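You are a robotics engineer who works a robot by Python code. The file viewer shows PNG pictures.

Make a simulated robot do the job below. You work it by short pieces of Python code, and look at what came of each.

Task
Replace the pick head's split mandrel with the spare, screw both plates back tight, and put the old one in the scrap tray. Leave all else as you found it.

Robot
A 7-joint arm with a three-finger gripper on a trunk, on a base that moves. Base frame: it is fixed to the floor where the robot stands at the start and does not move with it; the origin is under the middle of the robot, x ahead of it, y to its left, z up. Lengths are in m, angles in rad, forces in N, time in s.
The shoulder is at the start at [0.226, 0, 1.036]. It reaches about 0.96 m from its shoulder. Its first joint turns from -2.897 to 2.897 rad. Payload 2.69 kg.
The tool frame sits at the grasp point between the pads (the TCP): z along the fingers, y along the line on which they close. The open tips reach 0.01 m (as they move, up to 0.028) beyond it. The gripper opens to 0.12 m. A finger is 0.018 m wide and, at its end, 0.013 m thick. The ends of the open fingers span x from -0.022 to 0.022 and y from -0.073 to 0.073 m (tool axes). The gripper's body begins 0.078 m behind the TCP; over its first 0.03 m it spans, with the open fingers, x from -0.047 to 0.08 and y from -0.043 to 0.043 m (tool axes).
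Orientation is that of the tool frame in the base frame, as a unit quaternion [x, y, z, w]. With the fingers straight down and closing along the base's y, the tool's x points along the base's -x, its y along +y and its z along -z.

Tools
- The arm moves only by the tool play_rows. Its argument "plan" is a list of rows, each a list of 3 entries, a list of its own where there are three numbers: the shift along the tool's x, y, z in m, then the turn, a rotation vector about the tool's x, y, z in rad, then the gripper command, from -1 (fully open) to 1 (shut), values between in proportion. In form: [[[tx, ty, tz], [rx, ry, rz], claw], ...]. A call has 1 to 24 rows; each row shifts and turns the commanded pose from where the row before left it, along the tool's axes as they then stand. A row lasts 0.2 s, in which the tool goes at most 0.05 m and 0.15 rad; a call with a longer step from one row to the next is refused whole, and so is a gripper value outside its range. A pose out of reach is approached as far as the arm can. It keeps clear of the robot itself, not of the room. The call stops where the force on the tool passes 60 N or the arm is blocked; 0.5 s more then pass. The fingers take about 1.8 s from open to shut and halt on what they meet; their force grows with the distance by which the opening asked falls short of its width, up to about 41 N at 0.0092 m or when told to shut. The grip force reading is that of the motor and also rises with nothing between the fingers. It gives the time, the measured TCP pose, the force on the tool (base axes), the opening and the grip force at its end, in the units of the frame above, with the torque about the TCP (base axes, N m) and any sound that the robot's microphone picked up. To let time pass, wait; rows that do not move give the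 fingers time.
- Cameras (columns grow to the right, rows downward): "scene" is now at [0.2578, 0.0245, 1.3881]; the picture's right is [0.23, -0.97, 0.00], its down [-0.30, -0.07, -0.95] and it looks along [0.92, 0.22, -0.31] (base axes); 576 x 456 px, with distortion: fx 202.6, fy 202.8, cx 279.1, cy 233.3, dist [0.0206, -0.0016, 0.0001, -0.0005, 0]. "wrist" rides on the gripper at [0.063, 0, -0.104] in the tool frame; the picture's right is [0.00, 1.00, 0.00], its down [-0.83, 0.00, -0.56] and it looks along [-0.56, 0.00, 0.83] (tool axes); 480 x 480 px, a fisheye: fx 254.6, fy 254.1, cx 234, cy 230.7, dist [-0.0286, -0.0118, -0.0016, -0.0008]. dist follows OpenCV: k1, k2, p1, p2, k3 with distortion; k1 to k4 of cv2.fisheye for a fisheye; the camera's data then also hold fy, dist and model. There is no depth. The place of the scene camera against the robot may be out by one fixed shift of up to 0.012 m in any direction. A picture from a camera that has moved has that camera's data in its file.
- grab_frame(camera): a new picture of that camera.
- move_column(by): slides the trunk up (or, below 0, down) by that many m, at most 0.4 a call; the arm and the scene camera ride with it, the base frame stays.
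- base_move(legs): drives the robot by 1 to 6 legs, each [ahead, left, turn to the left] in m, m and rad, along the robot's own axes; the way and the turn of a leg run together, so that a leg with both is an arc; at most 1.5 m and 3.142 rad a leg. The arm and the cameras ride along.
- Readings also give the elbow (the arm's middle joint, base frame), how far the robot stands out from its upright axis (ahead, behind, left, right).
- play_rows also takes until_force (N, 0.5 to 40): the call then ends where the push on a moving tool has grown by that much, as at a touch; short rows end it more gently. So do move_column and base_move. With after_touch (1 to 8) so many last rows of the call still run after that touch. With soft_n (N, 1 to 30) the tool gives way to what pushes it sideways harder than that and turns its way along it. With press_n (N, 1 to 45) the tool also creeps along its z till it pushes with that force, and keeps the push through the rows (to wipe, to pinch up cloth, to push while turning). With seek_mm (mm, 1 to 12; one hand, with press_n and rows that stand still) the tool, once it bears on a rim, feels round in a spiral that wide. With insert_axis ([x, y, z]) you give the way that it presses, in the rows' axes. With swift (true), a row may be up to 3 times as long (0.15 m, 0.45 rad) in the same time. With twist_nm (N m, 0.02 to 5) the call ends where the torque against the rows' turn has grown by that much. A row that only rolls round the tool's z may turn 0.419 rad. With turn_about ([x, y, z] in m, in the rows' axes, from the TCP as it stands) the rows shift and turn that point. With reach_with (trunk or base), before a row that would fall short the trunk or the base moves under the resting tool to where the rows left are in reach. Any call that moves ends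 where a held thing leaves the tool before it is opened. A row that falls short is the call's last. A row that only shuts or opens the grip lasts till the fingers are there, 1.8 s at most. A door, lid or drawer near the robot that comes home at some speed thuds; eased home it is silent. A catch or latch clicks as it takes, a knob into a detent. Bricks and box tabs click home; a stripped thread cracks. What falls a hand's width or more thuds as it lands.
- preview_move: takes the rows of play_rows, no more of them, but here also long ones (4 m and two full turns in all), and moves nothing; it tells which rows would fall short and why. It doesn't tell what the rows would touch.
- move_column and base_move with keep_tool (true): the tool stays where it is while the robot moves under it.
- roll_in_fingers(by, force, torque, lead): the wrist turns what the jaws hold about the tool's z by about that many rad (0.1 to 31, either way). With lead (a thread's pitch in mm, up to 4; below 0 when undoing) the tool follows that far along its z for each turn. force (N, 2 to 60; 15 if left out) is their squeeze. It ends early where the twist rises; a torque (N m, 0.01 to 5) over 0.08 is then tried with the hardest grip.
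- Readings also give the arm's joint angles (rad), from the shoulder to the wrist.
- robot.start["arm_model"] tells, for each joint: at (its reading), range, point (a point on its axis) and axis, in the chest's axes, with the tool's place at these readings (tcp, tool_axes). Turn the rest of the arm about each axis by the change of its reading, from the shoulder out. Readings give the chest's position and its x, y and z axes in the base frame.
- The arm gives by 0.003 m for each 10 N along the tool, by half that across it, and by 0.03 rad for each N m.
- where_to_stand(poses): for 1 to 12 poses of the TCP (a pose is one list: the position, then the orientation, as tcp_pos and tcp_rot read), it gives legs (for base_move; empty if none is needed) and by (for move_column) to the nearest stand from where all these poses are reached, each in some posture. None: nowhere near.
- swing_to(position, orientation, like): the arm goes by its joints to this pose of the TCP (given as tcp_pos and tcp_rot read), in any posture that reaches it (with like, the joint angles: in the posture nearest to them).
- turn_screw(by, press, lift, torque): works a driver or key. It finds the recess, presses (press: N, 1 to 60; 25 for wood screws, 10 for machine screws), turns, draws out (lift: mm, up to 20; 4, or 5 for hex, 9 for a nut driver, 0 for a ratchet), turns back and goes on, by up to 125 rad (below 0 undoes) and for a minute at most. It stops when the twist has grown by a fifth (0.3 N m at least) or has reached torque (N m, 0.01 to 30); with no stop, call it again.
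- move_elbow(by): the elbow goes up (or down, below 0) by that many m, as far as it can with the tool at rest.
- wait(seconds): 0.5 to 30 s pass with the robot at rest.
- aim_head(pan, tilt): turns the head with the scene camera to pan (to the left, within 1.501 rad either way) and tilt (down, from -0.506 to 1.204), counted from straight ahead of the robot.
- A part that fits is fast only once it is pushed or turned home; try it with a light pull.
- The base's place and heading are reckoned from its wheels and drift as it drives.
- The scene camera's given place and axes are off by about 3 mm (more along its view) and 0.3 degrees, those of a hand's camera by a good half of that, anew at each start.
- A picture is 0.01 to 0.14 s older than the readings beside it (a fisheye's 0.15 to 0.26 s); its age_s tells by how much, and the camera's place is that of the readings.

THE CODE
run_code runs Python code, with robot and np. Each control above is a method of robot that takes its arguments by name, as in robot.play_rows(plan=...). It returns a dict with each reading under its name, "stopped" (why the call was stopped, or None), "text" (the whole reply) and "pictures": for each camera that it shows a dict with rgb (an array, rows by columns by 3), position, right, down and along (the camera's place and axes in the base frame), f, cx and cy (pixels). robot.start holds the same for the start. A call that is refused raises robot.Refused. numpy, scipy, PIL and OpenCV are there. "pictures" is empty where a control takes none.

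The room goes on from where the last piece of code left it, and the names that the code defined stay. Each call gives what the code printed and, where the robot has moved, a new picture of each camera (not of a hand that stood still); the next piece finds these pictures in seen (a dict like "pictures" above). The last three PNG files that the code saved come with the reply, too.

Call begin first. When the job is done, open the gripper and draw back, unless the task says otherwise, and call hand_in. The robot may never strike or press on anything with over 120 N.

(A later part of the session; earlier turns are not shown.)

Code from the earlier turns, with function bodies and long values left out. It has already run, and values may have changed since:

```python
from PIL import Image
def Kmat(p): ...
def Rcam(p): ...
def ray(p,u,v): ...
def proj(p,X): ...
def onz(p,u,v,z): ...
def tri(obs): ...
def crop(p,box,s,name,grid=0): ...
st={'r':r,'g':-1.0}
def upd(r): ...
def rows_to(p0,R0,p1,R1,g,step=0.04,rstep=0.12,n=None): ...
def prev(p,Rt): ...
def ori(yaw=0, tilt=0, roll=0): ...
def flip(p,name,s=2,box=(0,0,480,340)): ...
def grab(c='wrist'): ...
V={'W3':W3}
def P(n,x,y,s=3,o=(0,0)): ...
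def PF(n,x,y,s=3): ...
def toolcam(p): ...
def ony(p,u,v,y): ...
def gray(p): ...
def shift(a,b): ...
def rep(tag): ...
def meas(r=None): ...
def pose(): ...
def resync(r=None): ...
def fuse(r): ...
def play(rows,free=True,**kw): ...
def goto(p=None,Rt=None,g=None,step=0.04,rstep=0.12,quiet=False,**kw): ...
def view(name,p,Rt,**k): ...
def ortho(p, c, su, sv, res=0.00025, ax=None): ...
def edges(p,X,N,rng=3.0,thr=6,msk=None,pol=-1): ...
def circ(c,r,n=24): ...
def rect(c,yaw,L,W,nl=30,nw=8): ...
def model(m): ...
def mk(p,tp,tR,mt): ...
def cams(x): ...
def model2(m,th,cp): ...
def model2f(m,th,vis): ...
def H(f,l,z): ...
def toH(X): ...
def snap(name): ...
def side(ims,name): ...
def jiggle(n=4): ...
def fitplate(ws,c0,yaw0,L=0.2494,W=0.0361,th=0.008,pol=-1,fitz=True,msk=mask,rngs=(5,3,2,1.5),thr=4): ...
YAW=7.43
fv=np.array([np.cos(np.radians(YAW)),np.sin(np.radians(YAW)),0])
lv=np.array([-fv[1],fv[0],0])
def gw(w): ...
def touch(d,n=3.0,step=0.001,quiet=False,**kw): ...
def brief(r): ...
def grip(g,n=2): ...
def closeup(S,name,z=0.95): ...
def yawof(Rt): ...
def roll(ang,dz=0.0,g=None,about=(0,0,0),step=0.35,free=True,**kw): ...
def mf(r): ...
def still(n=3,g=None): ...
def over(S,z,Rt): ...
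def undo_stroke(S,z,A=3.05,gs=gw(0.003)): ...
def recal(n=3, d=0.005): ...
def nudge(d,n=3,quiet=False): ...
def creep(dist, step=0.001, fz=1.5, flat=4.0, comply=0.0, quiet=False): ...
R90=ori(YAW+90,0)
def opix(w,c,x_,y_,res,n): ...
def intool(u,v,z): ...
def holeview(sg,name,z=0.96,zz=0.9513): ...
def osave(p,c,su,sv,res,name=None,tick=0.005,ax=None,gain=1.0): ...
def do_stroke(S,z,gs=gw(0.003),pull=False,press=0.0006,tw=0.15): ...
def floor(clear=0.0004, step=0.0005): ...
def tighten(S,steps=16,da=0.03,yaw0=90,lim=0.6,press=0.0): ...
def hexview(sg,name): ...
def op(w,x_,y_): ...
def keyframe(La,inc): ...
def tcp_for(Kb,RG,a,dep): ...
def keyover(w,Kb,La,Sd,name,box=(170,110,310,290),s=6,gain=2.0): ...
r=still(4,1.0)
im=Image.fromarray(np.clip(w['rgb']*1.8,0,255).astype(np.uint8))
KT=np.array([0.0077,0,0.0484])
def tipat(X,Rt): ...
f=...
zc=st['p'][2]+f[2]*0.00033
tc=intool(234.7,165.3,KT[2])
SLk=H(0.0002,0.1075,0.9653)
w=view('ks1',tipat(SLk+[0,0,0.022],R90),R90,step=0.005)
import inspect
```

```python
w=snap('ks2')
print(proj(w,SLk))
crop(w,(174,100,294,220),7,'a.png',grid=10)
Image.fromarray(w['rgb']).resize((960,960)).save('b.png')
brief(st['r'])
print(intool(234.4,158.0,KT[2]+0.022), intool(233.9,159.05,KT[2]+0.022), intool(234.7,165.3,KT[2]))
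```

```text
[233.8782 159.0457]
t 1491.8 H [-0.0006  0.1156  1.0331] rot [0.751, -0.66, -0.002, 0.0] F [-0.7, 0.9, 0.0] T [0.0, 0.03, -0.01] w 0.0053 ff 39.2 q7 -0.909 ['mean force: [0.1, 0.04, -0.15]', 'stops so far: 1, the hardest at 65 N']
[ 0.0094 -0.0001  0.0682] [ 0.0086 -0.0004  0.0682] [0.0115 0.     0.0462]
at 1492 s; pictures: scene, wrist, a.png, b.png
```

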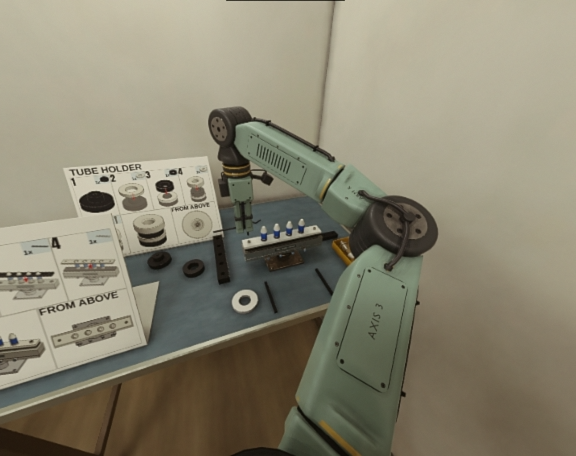

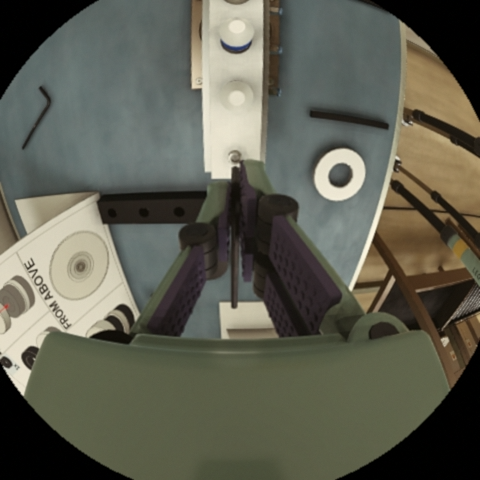

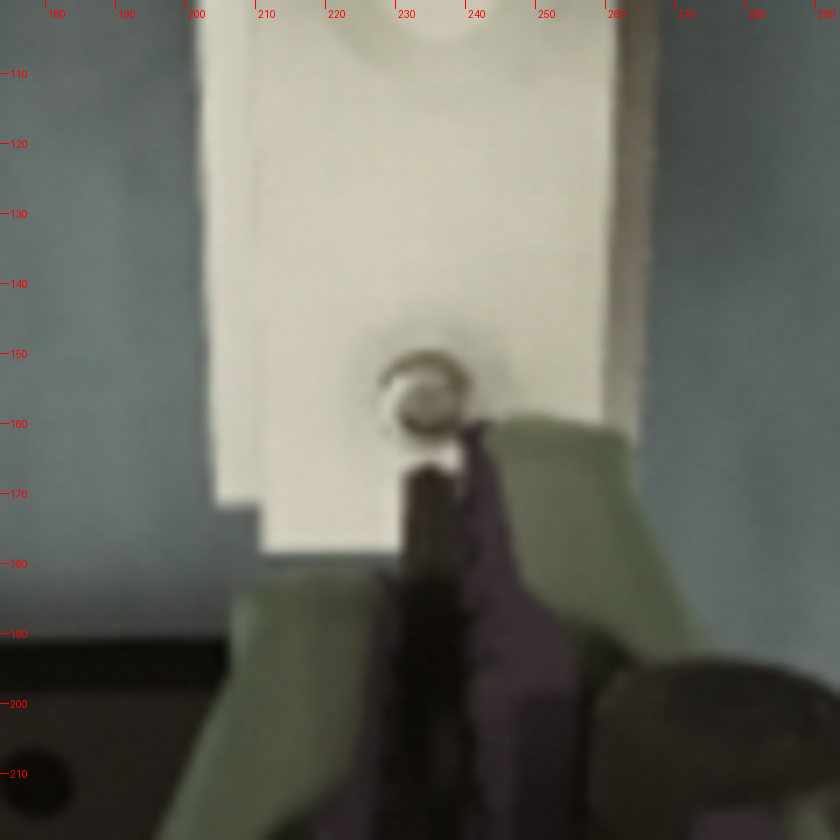

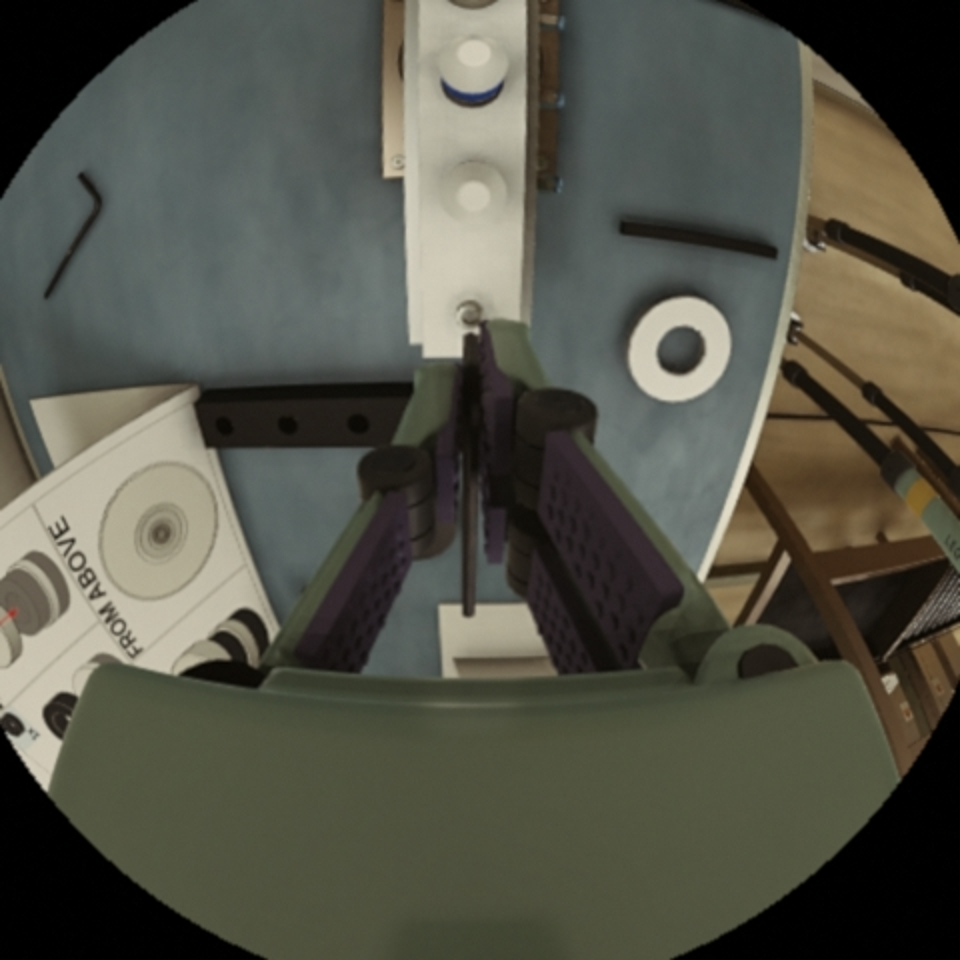

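```python
SLk=H(0.0001,0.1068,0.9653)
goto(tipat(SLk+np.array([0,0,0.008]),R90),R90,step=0.005)
w=snap('ks3')
print(proj(w,SLk), toH(w['tcp'][0]), toH(w['meas'][0]), w['meas'][1].as_rotvec(), (R90.inv()*w['meas'][1]).as_rotvec())
crop(w,(204,135,264,195),14,'a.png',grid=5)
```

```text
t 1492.9 H [0.0006 0.116  1.0194] rot [0.751, -0.661, 0.001, -0.002] F [-0.1, 0.9, -0.1] T [-0.02, 0.0, -0.06] w 0.0053 ff 39.5 q7 -0.897 ['stops so far: 1, the hardest at 65 N']
[235.1158 165.0681] [0.0002 0.1155 1.0195] [0.0005 0.1159 1.0196] [-2.3552  2.073  -0.0031] [ 0.0043 -0.0011  0.0024]
at 1493 s; pictures: scene, wrist, a.png
```

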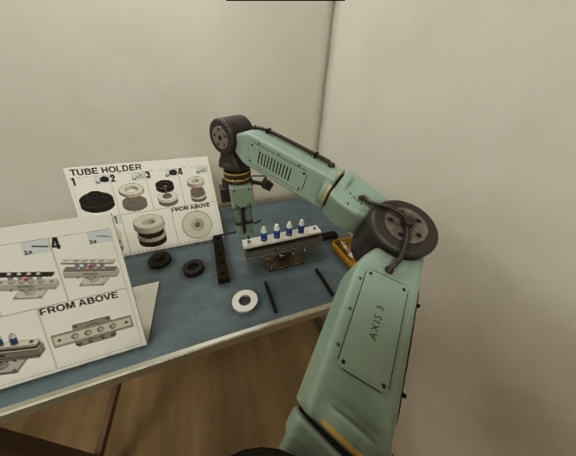

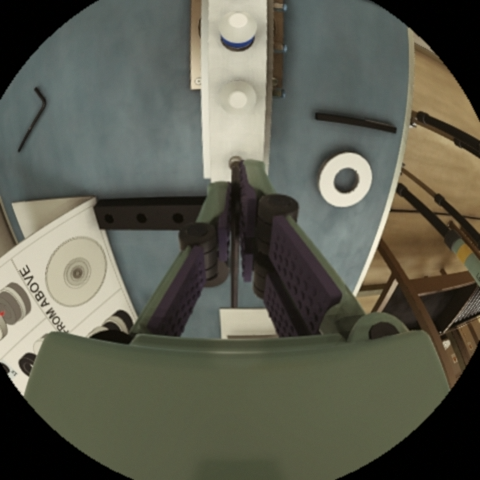

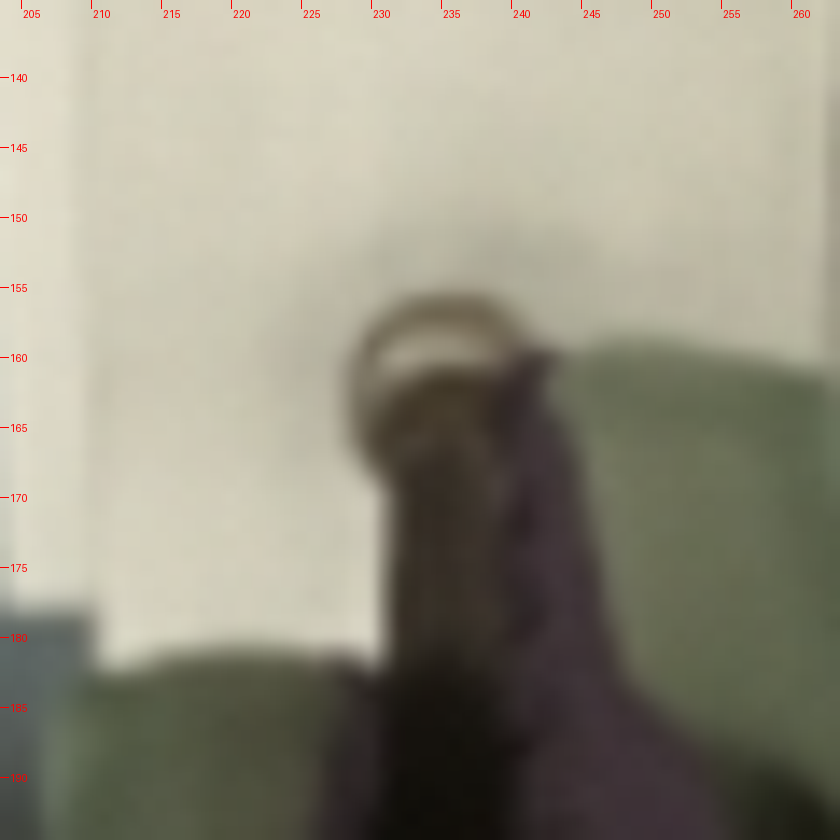

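```python
nudge([0,0,-0.004],2)
creep(0.010,step=0.001,fz=2.5,flat=3.0)
print('tip z',toH(st['p']+st['R'].apply(KT)))
w=snap('ks4'); crop(w,(204,135,264,195),14,'a.png',grid=5)
```

```text
cmd [0.0002 0.1155 1.0155] meas [-0.0003  0.1156  1.0163] F(f,l,z) [0.4 0.1 0.3] T [-0.02, -0.02, 0.04] w 0.0053 
cmd [0.0002 0.1155 1.0145] meas [0.0008 0.1161 1.0153] F(f,l,z) [ 0.2 -0.  -0.4] T [-0.04, -0.01, -0.03] w 0.0053 
cmd [0.0002 0.1155 1.0135] meas [0.0004 0.1164 1.0142] F(f,l,z) [-0.1 -0.  -0.6] T [-0.03, 0.02, -0.01] w 0.0053 
cmd [0.0002 0.1155 1.0125] meas [0.0006 0.1166 1.012 ] F(f,l,z) [ 0.5  0.4 -0.6] T [0.02, -0.03, 0.0] w 0.0053 
cmd [0.0002 0.1155 1.0115] meas [0.0005 0.1163 1.0115] F(f,l,z) [-0.2  0.2 -0.3] T [0.02, 0.02, 0.01] w 0.0053 
cmd [0.0002 0.1155 1.0105] meas [-0.0001  0.1155  1.0111] F(f,l,z) [-0.1 -0.5  0.6] T [-0.03, -0.01, -0.02] w 0.0053 
cmd [0.0002 0.1155 1.0095] meas [0.0005 0.1145 1.0097] F(f,l,z) [-0.5 -0.9  0.8] T [-0.02, 0.0, -0.04] w 0.0053 
cmd [0.0002 0.1155 1.0085] meas [0.0012 0.116  1.0093] F(f,l,z) [ 0.2 -0.7  0.1] T [0.0, 0.04, 0.03] w 0.0053 
cmd [0.0002 0.1155 1.0075] meas [0.0013 0.1151 1.0078] F(f,l,z) [-0.3 -0.6  0.8] T [-0.01, 0.0, 0.01] w 0.0053 
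cmd [0.0002 0.1155 1.0065] meas [0.0013 0.1151 1.0078] F(f,l,z) [-0.2  0.   2.4] T [-0.03, -0.01, 0.0] w 0.0053 
cmd [0.0002 0.1155 1.0055] meas [0.0013 0.1151 1.0078] F(f,l,z) [ 0.5 -0.6  4.5] T [-0.07, -0.04, 0.01] w 0.0053 
tip z [0.0002 0.1069 0.9593]
at 1502 s; pictures: scene, wrist, a.png
```

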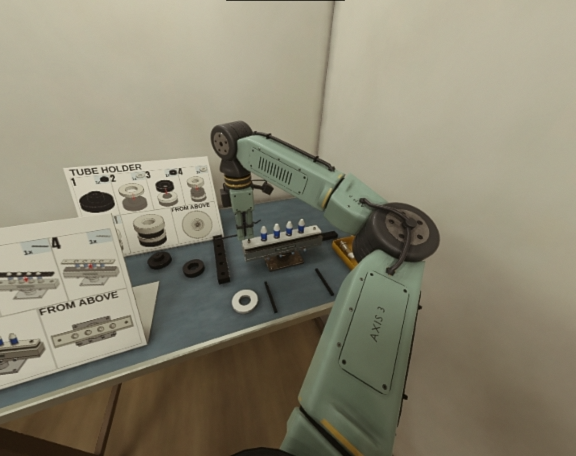

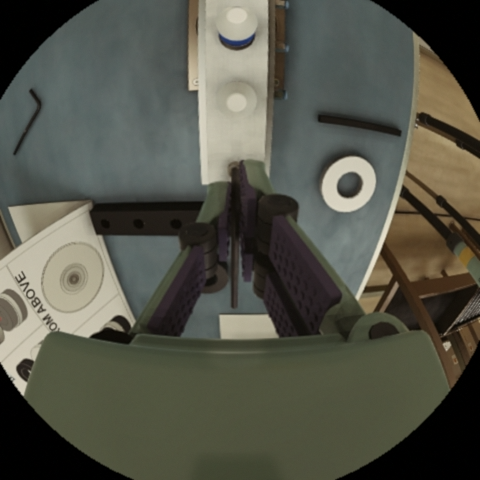

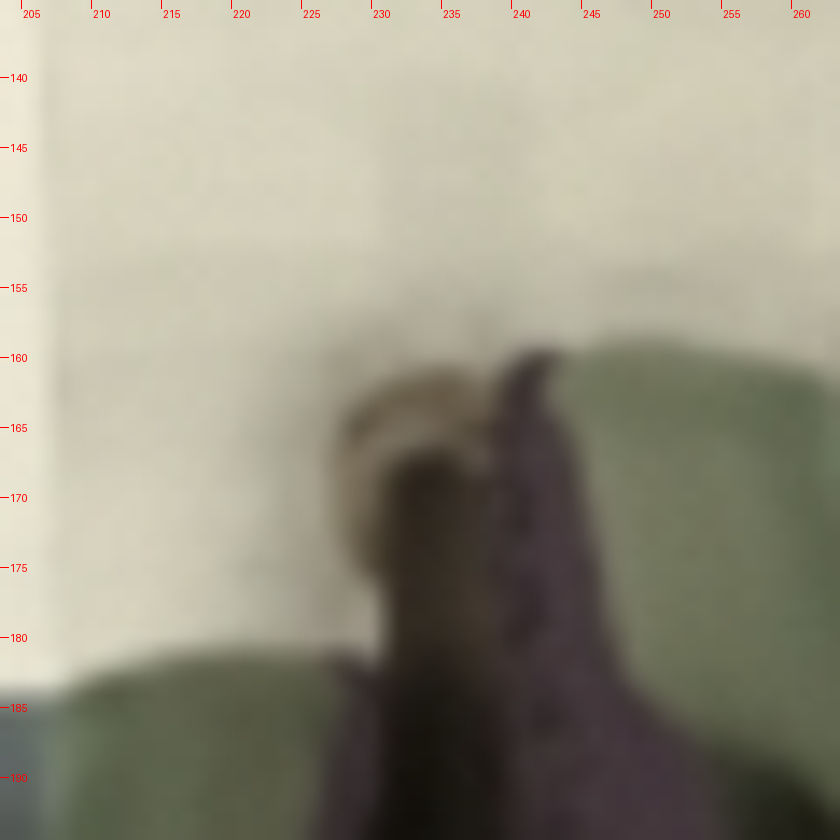

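```python
def tstep(a,n=2):
    r=play([[[0,0,0],[0,0,a],st['g']]]+[[[0,0,0],[0,0,0],st['g']]]*n,free=False,turn_about=list(KT))
    f=mf(r); T=np.array(r['wrist_torque'])
    # torque about the screw's axis
    arm=st['R'].apply(KT); Ts=T-np.cross(arm,f)
    cm=(Rs0.inv()*st['R']).as_rotvec()[2]; me=(Rs0.inv()*meas(r)[1]).as_rotvec()[2]
    ex=[l for l in r['text'].split('\n') if 'sound' in l.lower() or 'heard' in l.lower() or 'crack' in l.lower() or 'click' in l.lower()]
    print('cmd %.1f meas %.1f'%(np.degrees(cm),np.degrees(me)),'F',np.round([f@fv,f@lv,f[2]],1),'T',np.round(Ts,2),'w',r['width'],'ff',r['finger_force'],r['stopped'] or '',ex)
    return Ts[2],f
Rs0=R90
for i in range(12):
    t,f=tstep(0.035)
    if t>0.45 or np.hypot(f[0],f[1])>8: break
w=snap('ks5'); crop(w,(184,135,284,335),5,'a.png',grid=10)
```

```text
cmd 2.0 meas 1.6 F [-0.7 -0.8  7.1] T [-0.03  0.01 -0.  ] w 0.0053 ff 39.0  []
cmd 4.0 meas 3.8 F [ 0.4 -0.4  6.3] T [ 0.01 -0.03 -0.01] w 0.0053 ff 39.7  []
cmd 6.0 meas 5.8 F [ 1.4 -0.8  7. ] T [0.02 0.01 0.04] w 0.0053 ff 39.5  []
cmd 8.0 meas 7.6 F [0.2 0.2 4.6] T [0.01 0.02 0.04] w 0.0053 ff 39.6  []
cmd 10.0 meas 9.7 F [-1.1  0.8  6.2] T [-0.01 -0.03  0.03] w 0.0053 ff 39.6  []
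cmd 12.0 meas 11.2 F [-1.1 -0.1  6.6] T [ 0.18 -0.06  0.24] w 0.0053 ff 39.6  []
cmd 14.1 meas 13.3 F [ 0.8 -0.6  6.1] T [0.11 0.01 0.35] w 0.0053 ff 39.0  []
cmd 16.1 meas 15.5 F [ 0.5 -2.1  6. ] T [ 0.21 -0.08  0.33] w 0.0053 ff 39.0  []
cmd 18.1 meas 17.2 F [-1.6 -1.3  3.7] T [ 0.14 -0.16  0.26] w 0.0053 ff 39.6  []
cmd 20.1 meas 19.2 F [-1.8 -0.3  3.9] T [ 0.09 -0.1   0.31] w 0.0053 ff 39.7  []
cmd 22.1 meas 21.4 F [-0.5 -1.7  6.5] T [ 0.16 -0.1   0.33] w 0.0053 ff 39.7  []
cmd 24.1 meas 23.4 F [ 0.3 -1.   3.8] T [ 0.13 -0.05  0.33] w 0.0053 ff 39.3  []
at 1511 s; pictures: scene, wrist, a.png
```

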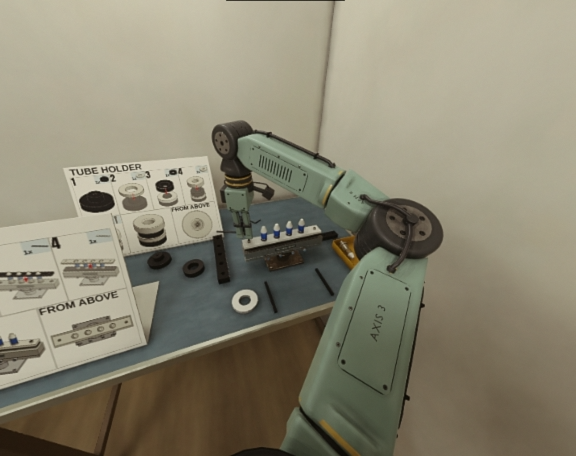

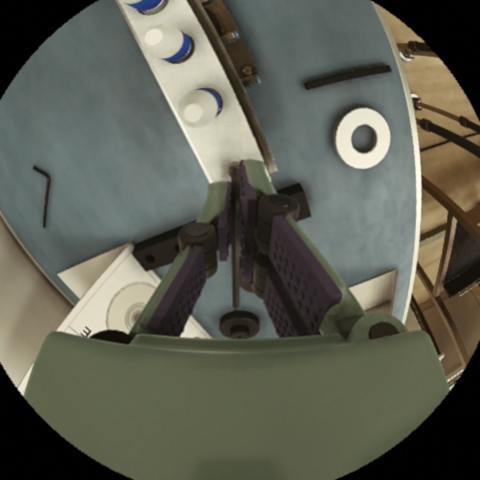

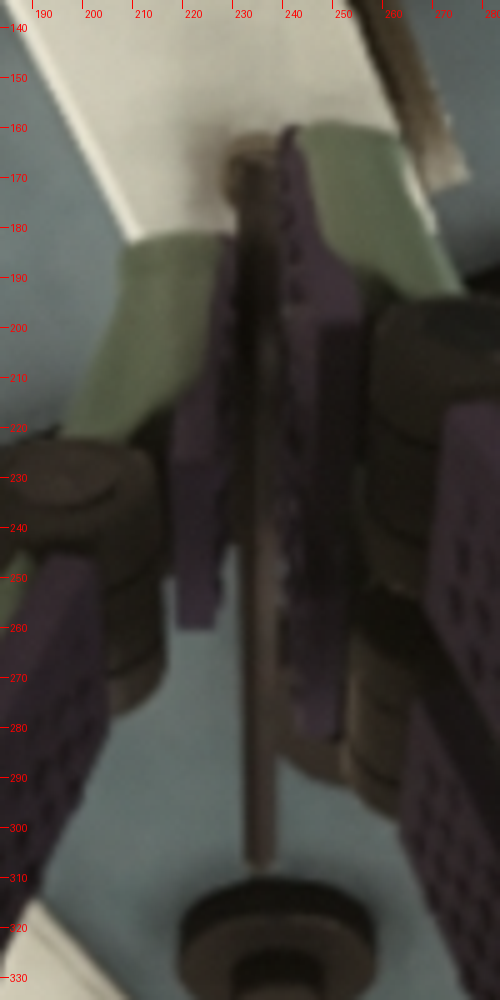

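```python
for i in range(14):
    t,f=tstep(0.045)
    if t>0.6 or np.hypot(f[0],f[1])>8: break
print(st['r']['text'])
w=snap('ks6'); crop(w,(184,135,284,335),5,'a.png',grid=10)
```

```text
cmd 26.7 meas 25.8 F [-1.3  0.   4.3] T [ 0.02 -0.18  0.3 ] w 0.0053 ff 39.4  []
cmd 29.2 meas 28.5 F [-0.8 -1.1  5.4] T [ 0.06 -0.11  0.35] w 0.0053 ff 39.7  []
cmd 31.8 meas 30.8 F [-1.2  0.1  7. ] T [ 0.02 -0.16  0.38] w 0.0053 ff 39.4  []
cmd 34.4 meas 33.6 F [-2.4  0.1  6.2] T [ 0.03 -0.21  0.42] w 0.0053 ff 40.0  []
cmd 37.0 meas 36.1 F [-1.8  0.3  5.9] T [ 0.   -0.21  0.36] w 0.0053 ff 39.3  []
cmd 39.5 meas 38.6 F [-2.1  0.   7. ] T [ 0.02 -0.25  0.39] w 0.0053 ff 39.7  []
cmd 42.1 meas 41.1 F [-1.6 -0.   5.5] T [ 0.05 -0.22  0.39] w 0.0053 ff 39.8  []
cmd 44.7 meas 43.8 F [-1.9 -1.5  6.6] T [ 0.05 -0.2   0.39] w 0.0053 ff 39.5  []
cmd 47.3 meas 46.2 F [-2.8 -0.4  5.4] T [ 0.04 -0.29  0.45] w 0.0053 ff 39.7  []
cmd 49.9 meas 48.8 F [-0.5 -0.7  4.8] T [-0.01 -0.2   0.43] w 0.0053 ff 40.1  []
cmd 52.4 meas 51.6 F [-1.4 -0.6  4.9] T [-0.   -0.24  0.44] w 0.0053 ff 39.5  []
cmd 55.0 meas 54.0 F [-1.6 -0.5  4.5] T [-0.05 -0.18  0.35] w 0.0053 ff 39.6  []
cmd 57.6 meas 56.6 F [-2.2 -0.1  4.6] T [ 0.04 -0.28  0.39] w 0.0053 ff 40.1  []
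cmd 60.2 meas 59.1 F [-0.3 -0.4  6.2] T [ 0.01 -0.16  0.46] w 0.0053 ff 39.0  []
time_s: 1520.5
tcp_pos: [0.9061, 0.1631, 1.0084]
tcp_rot: [-0.328, 0.945, -0.001, 0.004]
contact_force: [-1.5, -0.8, 6.5]
mean force: [-0.21, -0.47, 6.2]
wrist_torque: [-0.04, -0.11, 0.46]
width: 0.0053
finger_force: 39.0
joint angles: [0.876, 1.939, -1.386, 1.56, 1.941, -1.74, 0.084]
elbow: [0.6267, -0.0525, 1.1687]
joints allow a turn about the tool's z of: [2.967, -3.142]
trunk travel left (down, up): [-0.609, 0.004]
robot x, y, heading: [0.1581, 0.1778, 0.001]
stands out: [0.797, 0.306, 0.306, 0.307]
chest position: [0.2829, 0.1785, 1.0324]
chest axes: [[1.0, 0.0034, 0.0007], [-0.0034, 1.0, 0.0], [-0.0007, 0.0, 1.0]]
head pan, tilt: [-0.199, 0.648]
stops so far: 1, the hardest at 65 N
at 1521 s; pictures: scene, wrist, a.png
```

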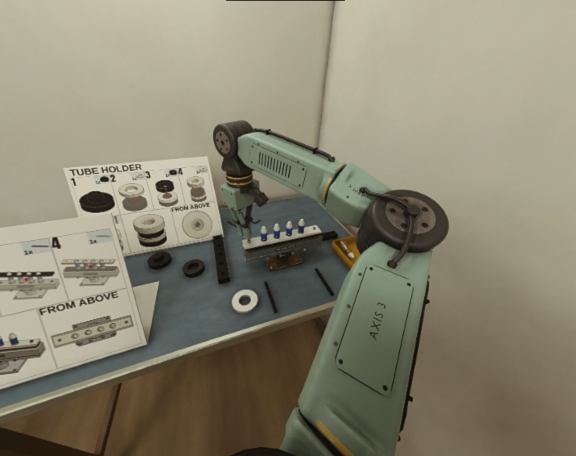

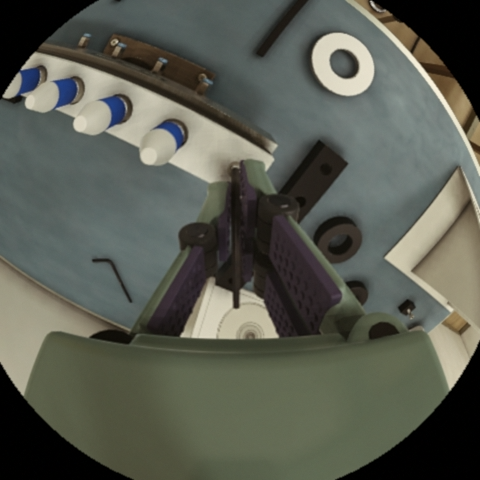

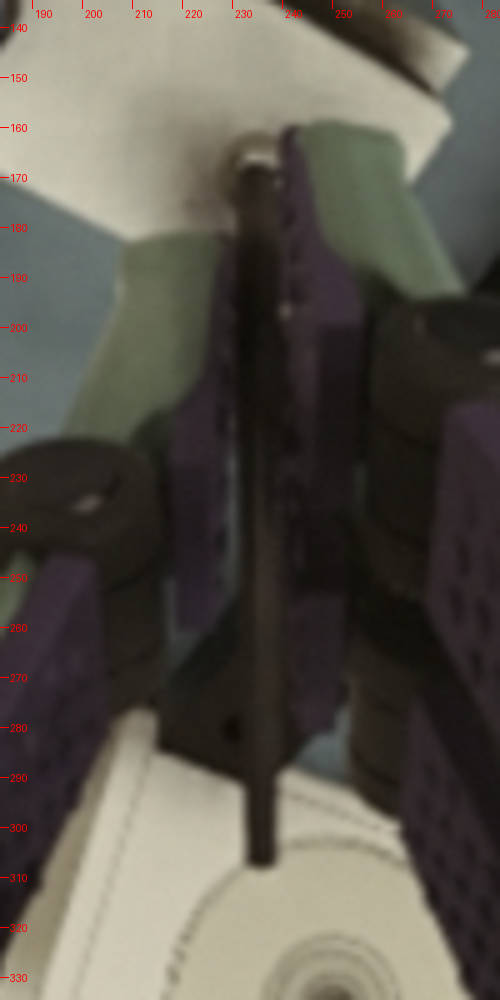

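```python
def tstep(a,n=2):
    r=play([[[0,0,0],[0,0,a],st['g']]]+[[[0,0,0],[0,0,0],st['g']]]*n,free=False,turn_about=list(KT))
    f=mf(r); T=np.array(r['wrist_torque'])
    arm=st['R'].apply(KT); Ts=T-np.cross(arm,f)
    cm=(Rs0.inv()*st['R']).as_rotvec()[2]; me=(Rs0.inv()*meas(r)[1]).as_rotvec()[2]
    ex=[l for l in r['text'].split('\n') if not any(l.startswith(k) for k in ('time_s','tcp_','contact_force','wrist_torque','width','finger_force','joint angles','elbow','trunk travel','robot x','stands out','chest','head pan','at ','joints allow','mean force','stops so far'))]
    print('cmd %.1f meas %.1f'%(np.degrees(cm),np.degrees(me)),'Ftool',np.round(st['R'].inv().apply(f),1),'Ttool',np.round(st['R'].inv().apply(Ts),2),'z %.4f'%r['tcp_pos'][2],'w',r['width'],r['stopped'] or '',ex)
    return Ts[2],f,ex
for i in range(17):
    t,f,ex=tstep(0.06)
    if t>0.8 or np.hypot(f[0],f[1])>8 or ex: break
w=snap('ks7'); crop(w,(184,135,284,335),5,'a.png',grid=10)
```

```text
cmd 63.6 meas 62.6 Ftool [ 0.7  0.2 -7.3] Ttool [ 0.15 -0.16 -0.44] z 1.0084 w 0.0053  []
cmd 67.1 meas 66.0 Ftool [ 0.1 -1.  -7. ] Ttool [ 0.1  -0.17 -0.49] z 1.0072 w 0.0053  []
cmd 70.5 meas 69.5 Ftool [-0.3 -0.8 -7. ] Ttool [ 0.12 -0.2  -0.4 ] z 1.0072 w 0.0053  []
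cmd 73.9 meas 72.5 Ftool [ 2.6 -0.7 -6.9] Ttool [ 0.11 -0.33 -0.66] z 1.0085 w 0.0056  []
cmd 77.4 meas 74.7 Ftool [ 1.9  0.4 -6.2] Ttool [ 0.34 -0.25 -1.24] z 1.0086 w 0.0063  []
at 1525 s; pictures: scene, wrist, a.png
```

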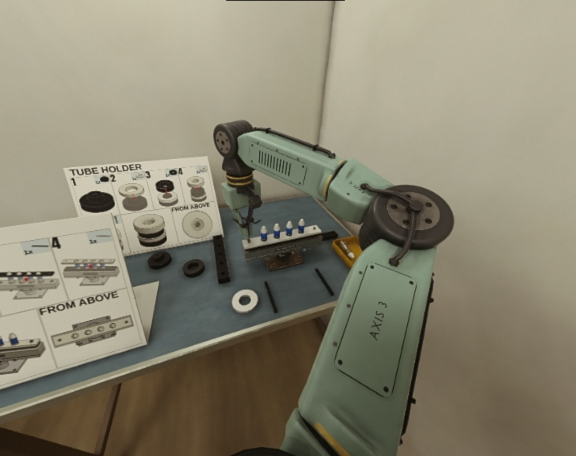

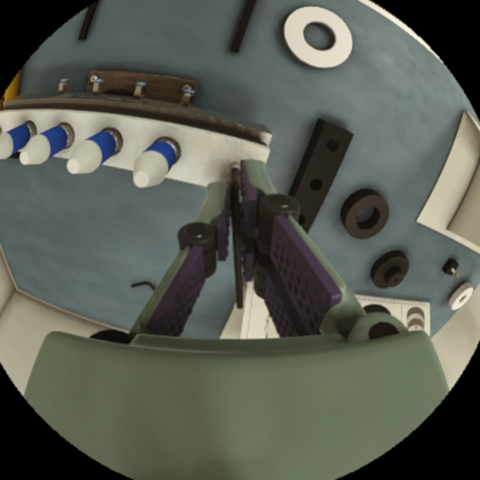

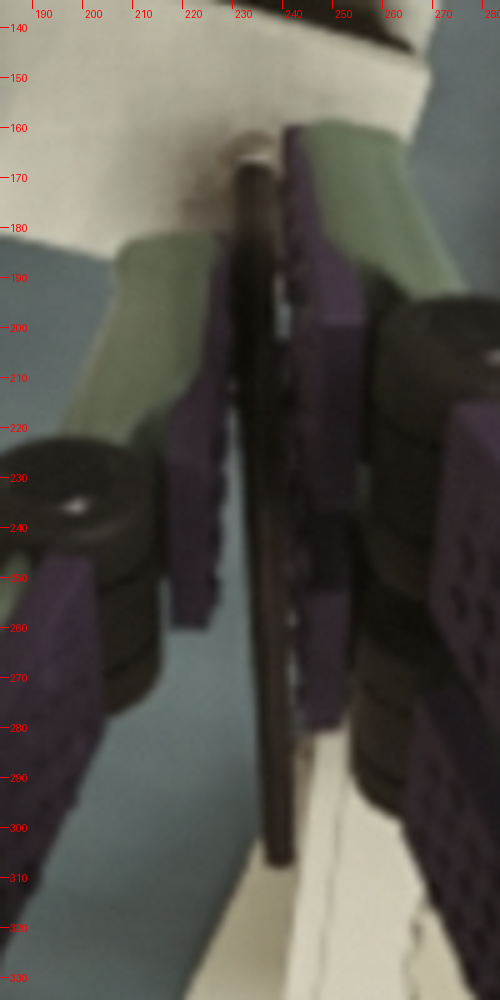

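```python
for i in range(4):
    t,f,ex=tstep(-0.04)
    if t<0.08: break
for i in range(9):
    f=nudge([0,0,0.001],2)
    if f[2]<-6: break
```

```text
cmd 75.1 meas 73.2 Ftool [ 1.6  1.3 -6. ] Ttool [ 0.22 -0.28 -0.93] z 1.0085 w 0.0055  []
cmd 72.8 meas 72.0 Ftool [ 2.   1.6 -5.7] Ttool [ 0.17 -0.21 -0.44] z 1.0085 w 0.0048  []
cmd 70.5 meas 70.5 Ftool [ 0.8 -1.6 -6.1] Ttool [-0.03  0.   -0.07] z 1.0084 w 0.0048  []
cmd [0.0083 0.1097 1.0065] meas [0.007  0.1096 1.0084] F(f,l,z) [ 0.1 -0.6  4.5] T [-0.02, 0.01, 0.05] w 0.0048 
cmd [0.0083 0.1097 1.0075] meas [0.007  0.1096 1.0084] F(f,l,z) [0.2 0.3 2.6] T [-0.03, -0.01, 0.05] w 0.0048 
cmd [0.0083 0.1097 1.0085] meas [0.0071 0.1097 1.0084] F(f,l,z) [-0.4 -0.8 -1.8] T [-0.07, -0.01, 0.11] w 0.0048 
cmd [0.0083 0.1097 1.0095] meas [0.0071 0.1096 1.0085] F(f,l,z) [-1.4 -0.8 -5. ] T [-0.04, 0.0, 0.09] w 0.0048 
cmd [0.0083 0.1097 1.0105] meas [0.0072 0.1096 1.0086] F(f,l,z) [-1.7 -0.6 -6.9] T [0.0, -0.03, 0.07] w 0.0048
at 1531 s; pictures: scene, wrist
```

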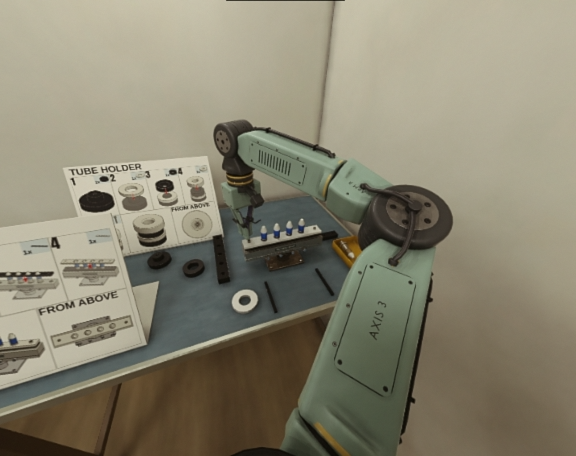

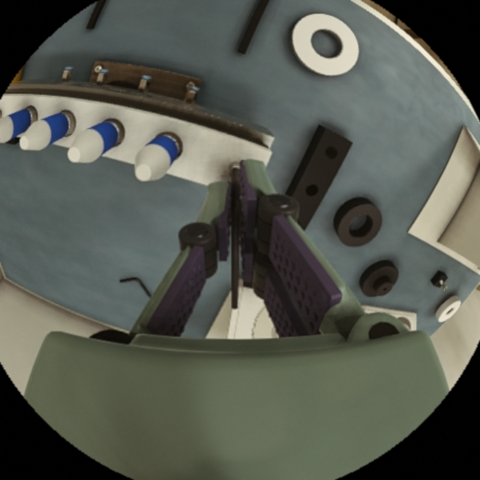

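```python
t,f,ex=tstep(-0.04)
for i in range(8):
    f=nudge([0,0,0.001],2)
    if f[2]<-6: break
```

```text
cmd 68.2 meas 68.5 Ftool [ 0.7 -0.   1.4] Ttool [ 0.03 -0.   -0.01] z 1.0109 w 0.0048  []
cmd [0.0082 0.1101 1.0115] meas [0.008  0.1099 1.0113] F(f,l,z) [ 0.4 -0.1 -0.2] T [0.01, 0.0, 0.02] w 0.0048 
cmd [0.0082 0.1101 1.0125] meas [0.0089 0.1102 1.0126] F(f,l,z) [0.4 0.4 0.1] T [-0.01, 0.01, 0.02] w 0.0048 
cmd [0.0082 0.1101 1.0135] meas [0.0089 0.1093 1.0138] F(f,l,z) [ 0.   0.3 -0.4] T [-0.02, -0.01, 0.01] w 0.0048 
cmd [0.0082 0.1101 1.0145] meas [0.0077 0.1099 1.0139] F(f,l,z) [ 0.3 -0.2 -0.2] T [-0.02, 0.03, 0.0] w 0.0048 
cmd [0.0082 0.1101 1.0155] meas [0.0081 0.1108 1.0141] F(f,l,z) [-0.2 -0.1 -0.2] T [0.0, -0.03, -0.03] w 0.0048 
cmd [0.0082 0.1101 1.0165] meas [0.0078 0.1102 1.0157] F(f,l,z) [-0.2 -0.5 -0.1] T [0.02, -0.01, 0.0] w 0.0048 
cmd [0.0082 0.1101 1.0175] meas [0.0088 0.1104 1.0175] F(f,l,z) [-0.   0.2 -0.5] T [-0.01, 0.0, 0.01] w 0.0048 
cmd [0.0082 0.1101 1.0185] meas [0.0083 0.1101 1.0182] F(f,l,z) [-0.2 -0.1  0.1] T [-0.01, 0.03, 0.01] w 0.0048
at 1537 s; pictures: scene, wrist
```

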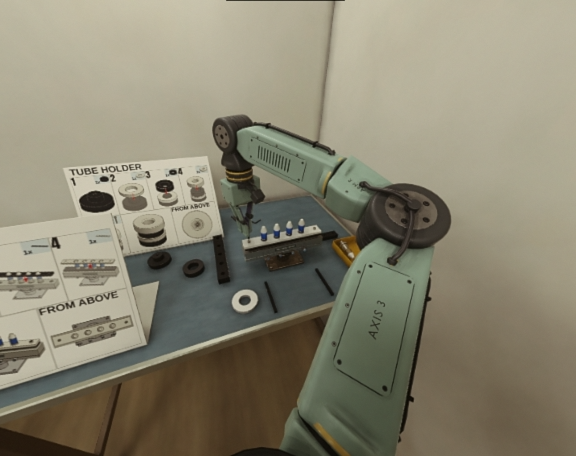

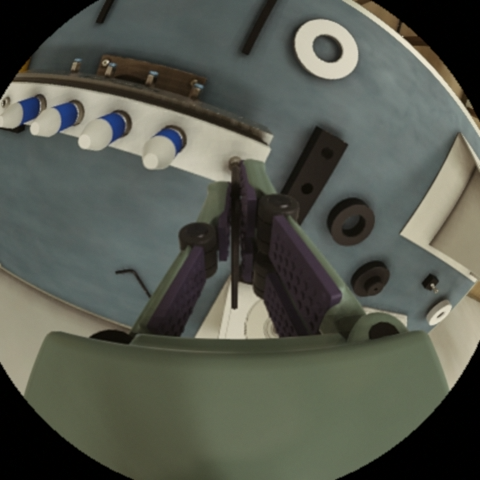

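```python
goto(st['p']+np.array([0,0,0.055]),st['R'],step=0.02)
SRk=H(0.0001,-0.1088,0.9653)
RR=ori(YAW+37.5,0)
p=tipat(SRk+np.array([0,0,0.062]),RR)
print(prev(p,RR)); print(prev(tipat(SRk,RR),RR)); print(prev(tipat(SRk,ori(YAW-50,0)),ori(YAW-50,0)))
```

```text
t 1538.0 H [0.0097 0.1102 1.0742] rot [-0.255, 0.967, 0.0, 0.001] F [0.1, 0.7, -0.5] T [0.0, 0.01, -0.01] w 0.0048 ff 39.3 q7 0.183 ['stops so far: 1, the hardest at 65 N']
every row is in reach
None
every row is in reach
None
every row is in reach
None
at 1538 s; pictures: scene, wrist
```

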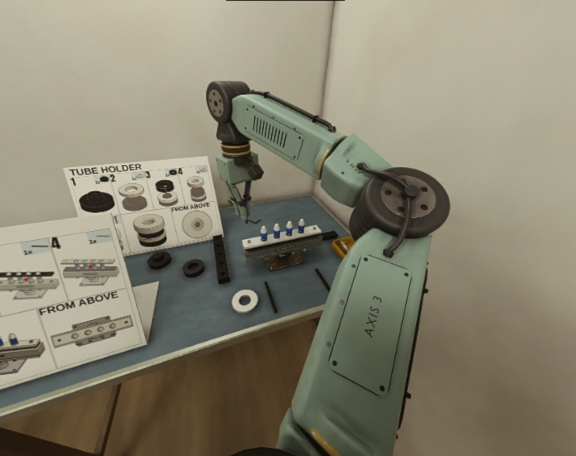

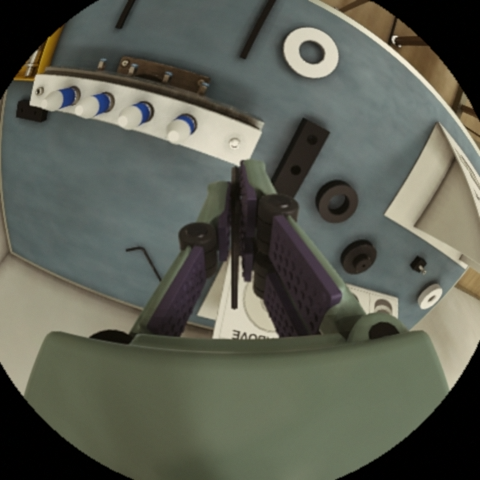

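```python
goto(p,RR,step=0.03)
print(st['r']['elbow'])
goto(tipat(SRk+np.array([0,0,0.022]),RR),RR,step=0.01)
w=snap('kr1')
print(proj(w,SRk), toH(w['tcp'][0]), toH(w['meas'][0]), (RR.inv()*w['meas'][1]).as_rotvec())
crop(w,(204,135,264,195),14,'a.png',grid=5)
crop(V['ks2'],(204,135,264,195),14,'b.png',grid=5)
```

```text
t 1539.9 H [ 0.007  -0.1038  1.0722] rot [-0.384, 0.923, 0.002, 0.003] F [-0.7, -0.1, -0.7] T [-0.02, 0.04, -0.04] w 0.0048 ff 39.4 q7 -0.607 ['stops so far: 1, the hardest at 65 N']
[0.5965, -0.0749, 1.1744]
t 1541.1 H [ 0.0068 -0.103   1.0342] rot [-0.383, 0.924, 0.0, 0.002] F [0.4, 0.0, 0.1] T [0.05, 0.01, -0.04] w 0.0048 ff 39.6 q7 -0.565 ['stops so far: 1, the hardest at 65 N']
[234.437  158.5476] [ 0.007  -0.1035  1.0336] [ 0.0067 -0.103   1.0345] [ 0.0015 -0.0037 -0.0017]
at 1542 s; pictures: scene, wrist, a.png, b.png
```

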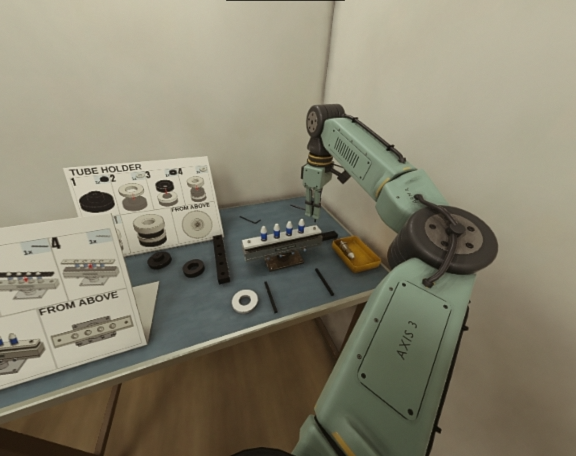

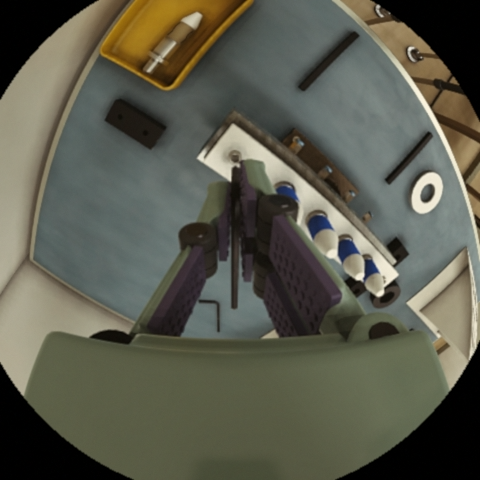

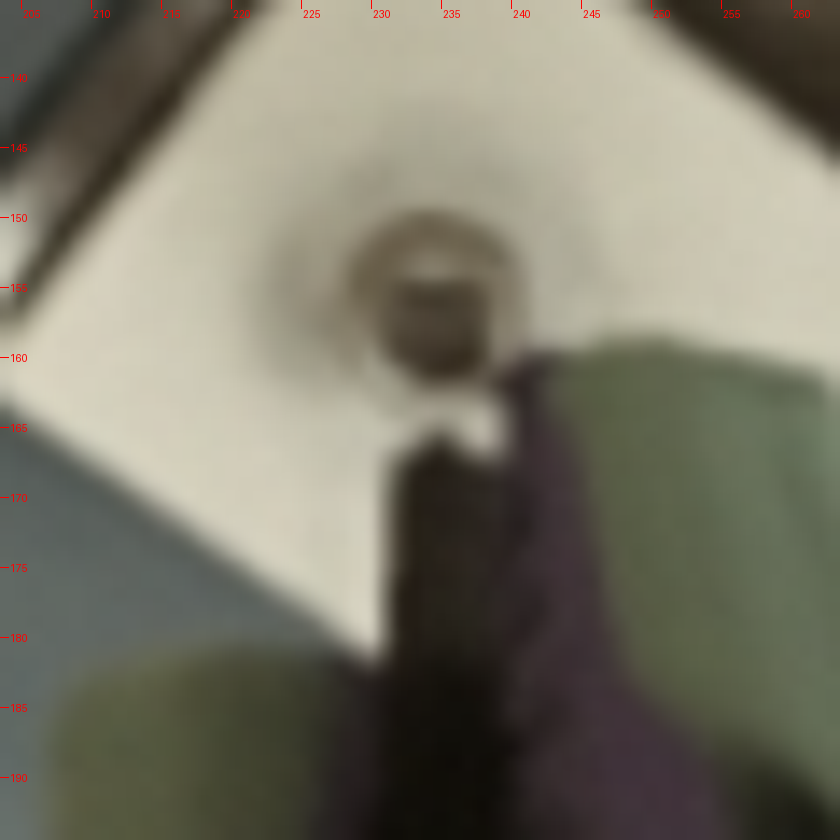

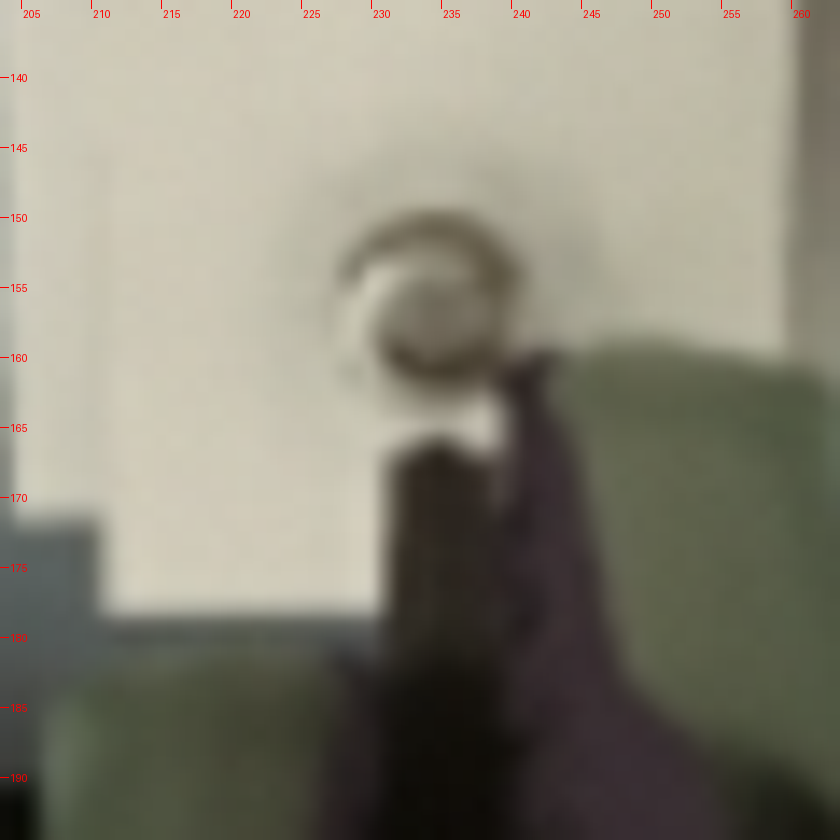

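```python
SRk=SRk+RR.apply([0.0005,0,0])
goto(tipat(SRk+np.array([0,0,0.008]),RR),RR,step=0.005)
w=snap('kr2'); crop(w,(204,135,264,195),14,'a.png',grid=5)
nudge([0,0,-0.004],2)
creep(0.011,step=0.001,fz=3.0,flat=3.0)
print('tip z',toH(st['p']+st['R'].apply(KT)))
w=snap('kr3'); crop(w,(204,135,264,195),14,'b.png',grid=5)
```

```text
t 1542.7 H [ 0.006  -0.1047  1.0188] rot [-0.383, 0.924, 0.0, 0.002] F [0.1, 0.1, 0.5] T [-0.04, 0.02, 0.03] w 0.0048 ff 39.1 q7 -0.553 ['stops so far: 1, the hardest at 65 N']
cmd [ 0.0065 -0.1039  1.0155] meas [ 0.0061 -0.1035  1.0143] F(f,l,z) [ 0.2 -0.2 -0.2] T [0.01, 0.01, -0.03] w 0.0048 
cmd [ 0.0065 -0.1039  1.0145] meas [ 0.0064 -0.1038  1.0144] F(f,l,z) [ 0.1 -0.4 -0. ] T [0.0, -0.02, 0.02] w 0.0048 
cmd [ 0.0065 -0.1039  1.0135] meas [ 0.0062 -0.1037  1.0137] F(f,l,z) [ 0.2  0.2 -0.5] T [-0.02, 0.0, 0.01] w 0.0048 
cmd [ 0.0065 -0.1039  1.0125] meas [ 0.0066 -0.1048  1.0113] F(f,l,z) [ 0.4  0.2 -0.2] T [0.02, -0.03, -0.05] w 0.0048 
cmd [ 0.0065 -0.1039  1.0115] meas [ 0.0063 -0.1042  1.0105] F(f,l,z) [-0.2  0.3  0. ] T [0.0, 0.06, 0.01] w 0.0048 
cmd [ 0.0065 -0.1039  1.0105] meas [ 0.0076 -0.1036  1.0089] F(f,l,z) [-0.1  0.6 -0. ] T [0.0, 0.04, 0.03] w 0.0048 
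cmd [ 0.0065 -0.1039  1.0095] meas [ 0.0076 -0.1037  1.0089] F(f,l,z) [-0.1  0.1 -0.4] T [-0.01, 0.02, 0.0] w 0.0048 
cmd [ 0.0065 -0.1039  1.0085] meas [ 0.0078 -0.1046  1.0084] F(f,l,z) [0.1 0.4 0.1] T [0.03, 0.02, 0.01] w 0.0048 
cmd [ 0.0065 -0.1039  1.0075] meas [ 0.0078 -0.1046  1.0084] F(f,l,z) [0.4 0.1 2.4] T [0.0, 0.0, -0.02] w 0.0048 
cmd [ 0.0065 -0.1039  1.0065] meas [ 0.0078 -0.1045  1.0083] F(f,l,z) [ 0.3 -0.3  3.9] T [-0.02, 0.04, 0.0] w 0.0048 
tip z [-0.0003 -0.1092  0.9602]
at 1551 s; pictures: scene, wrist, a.png, b.png
```

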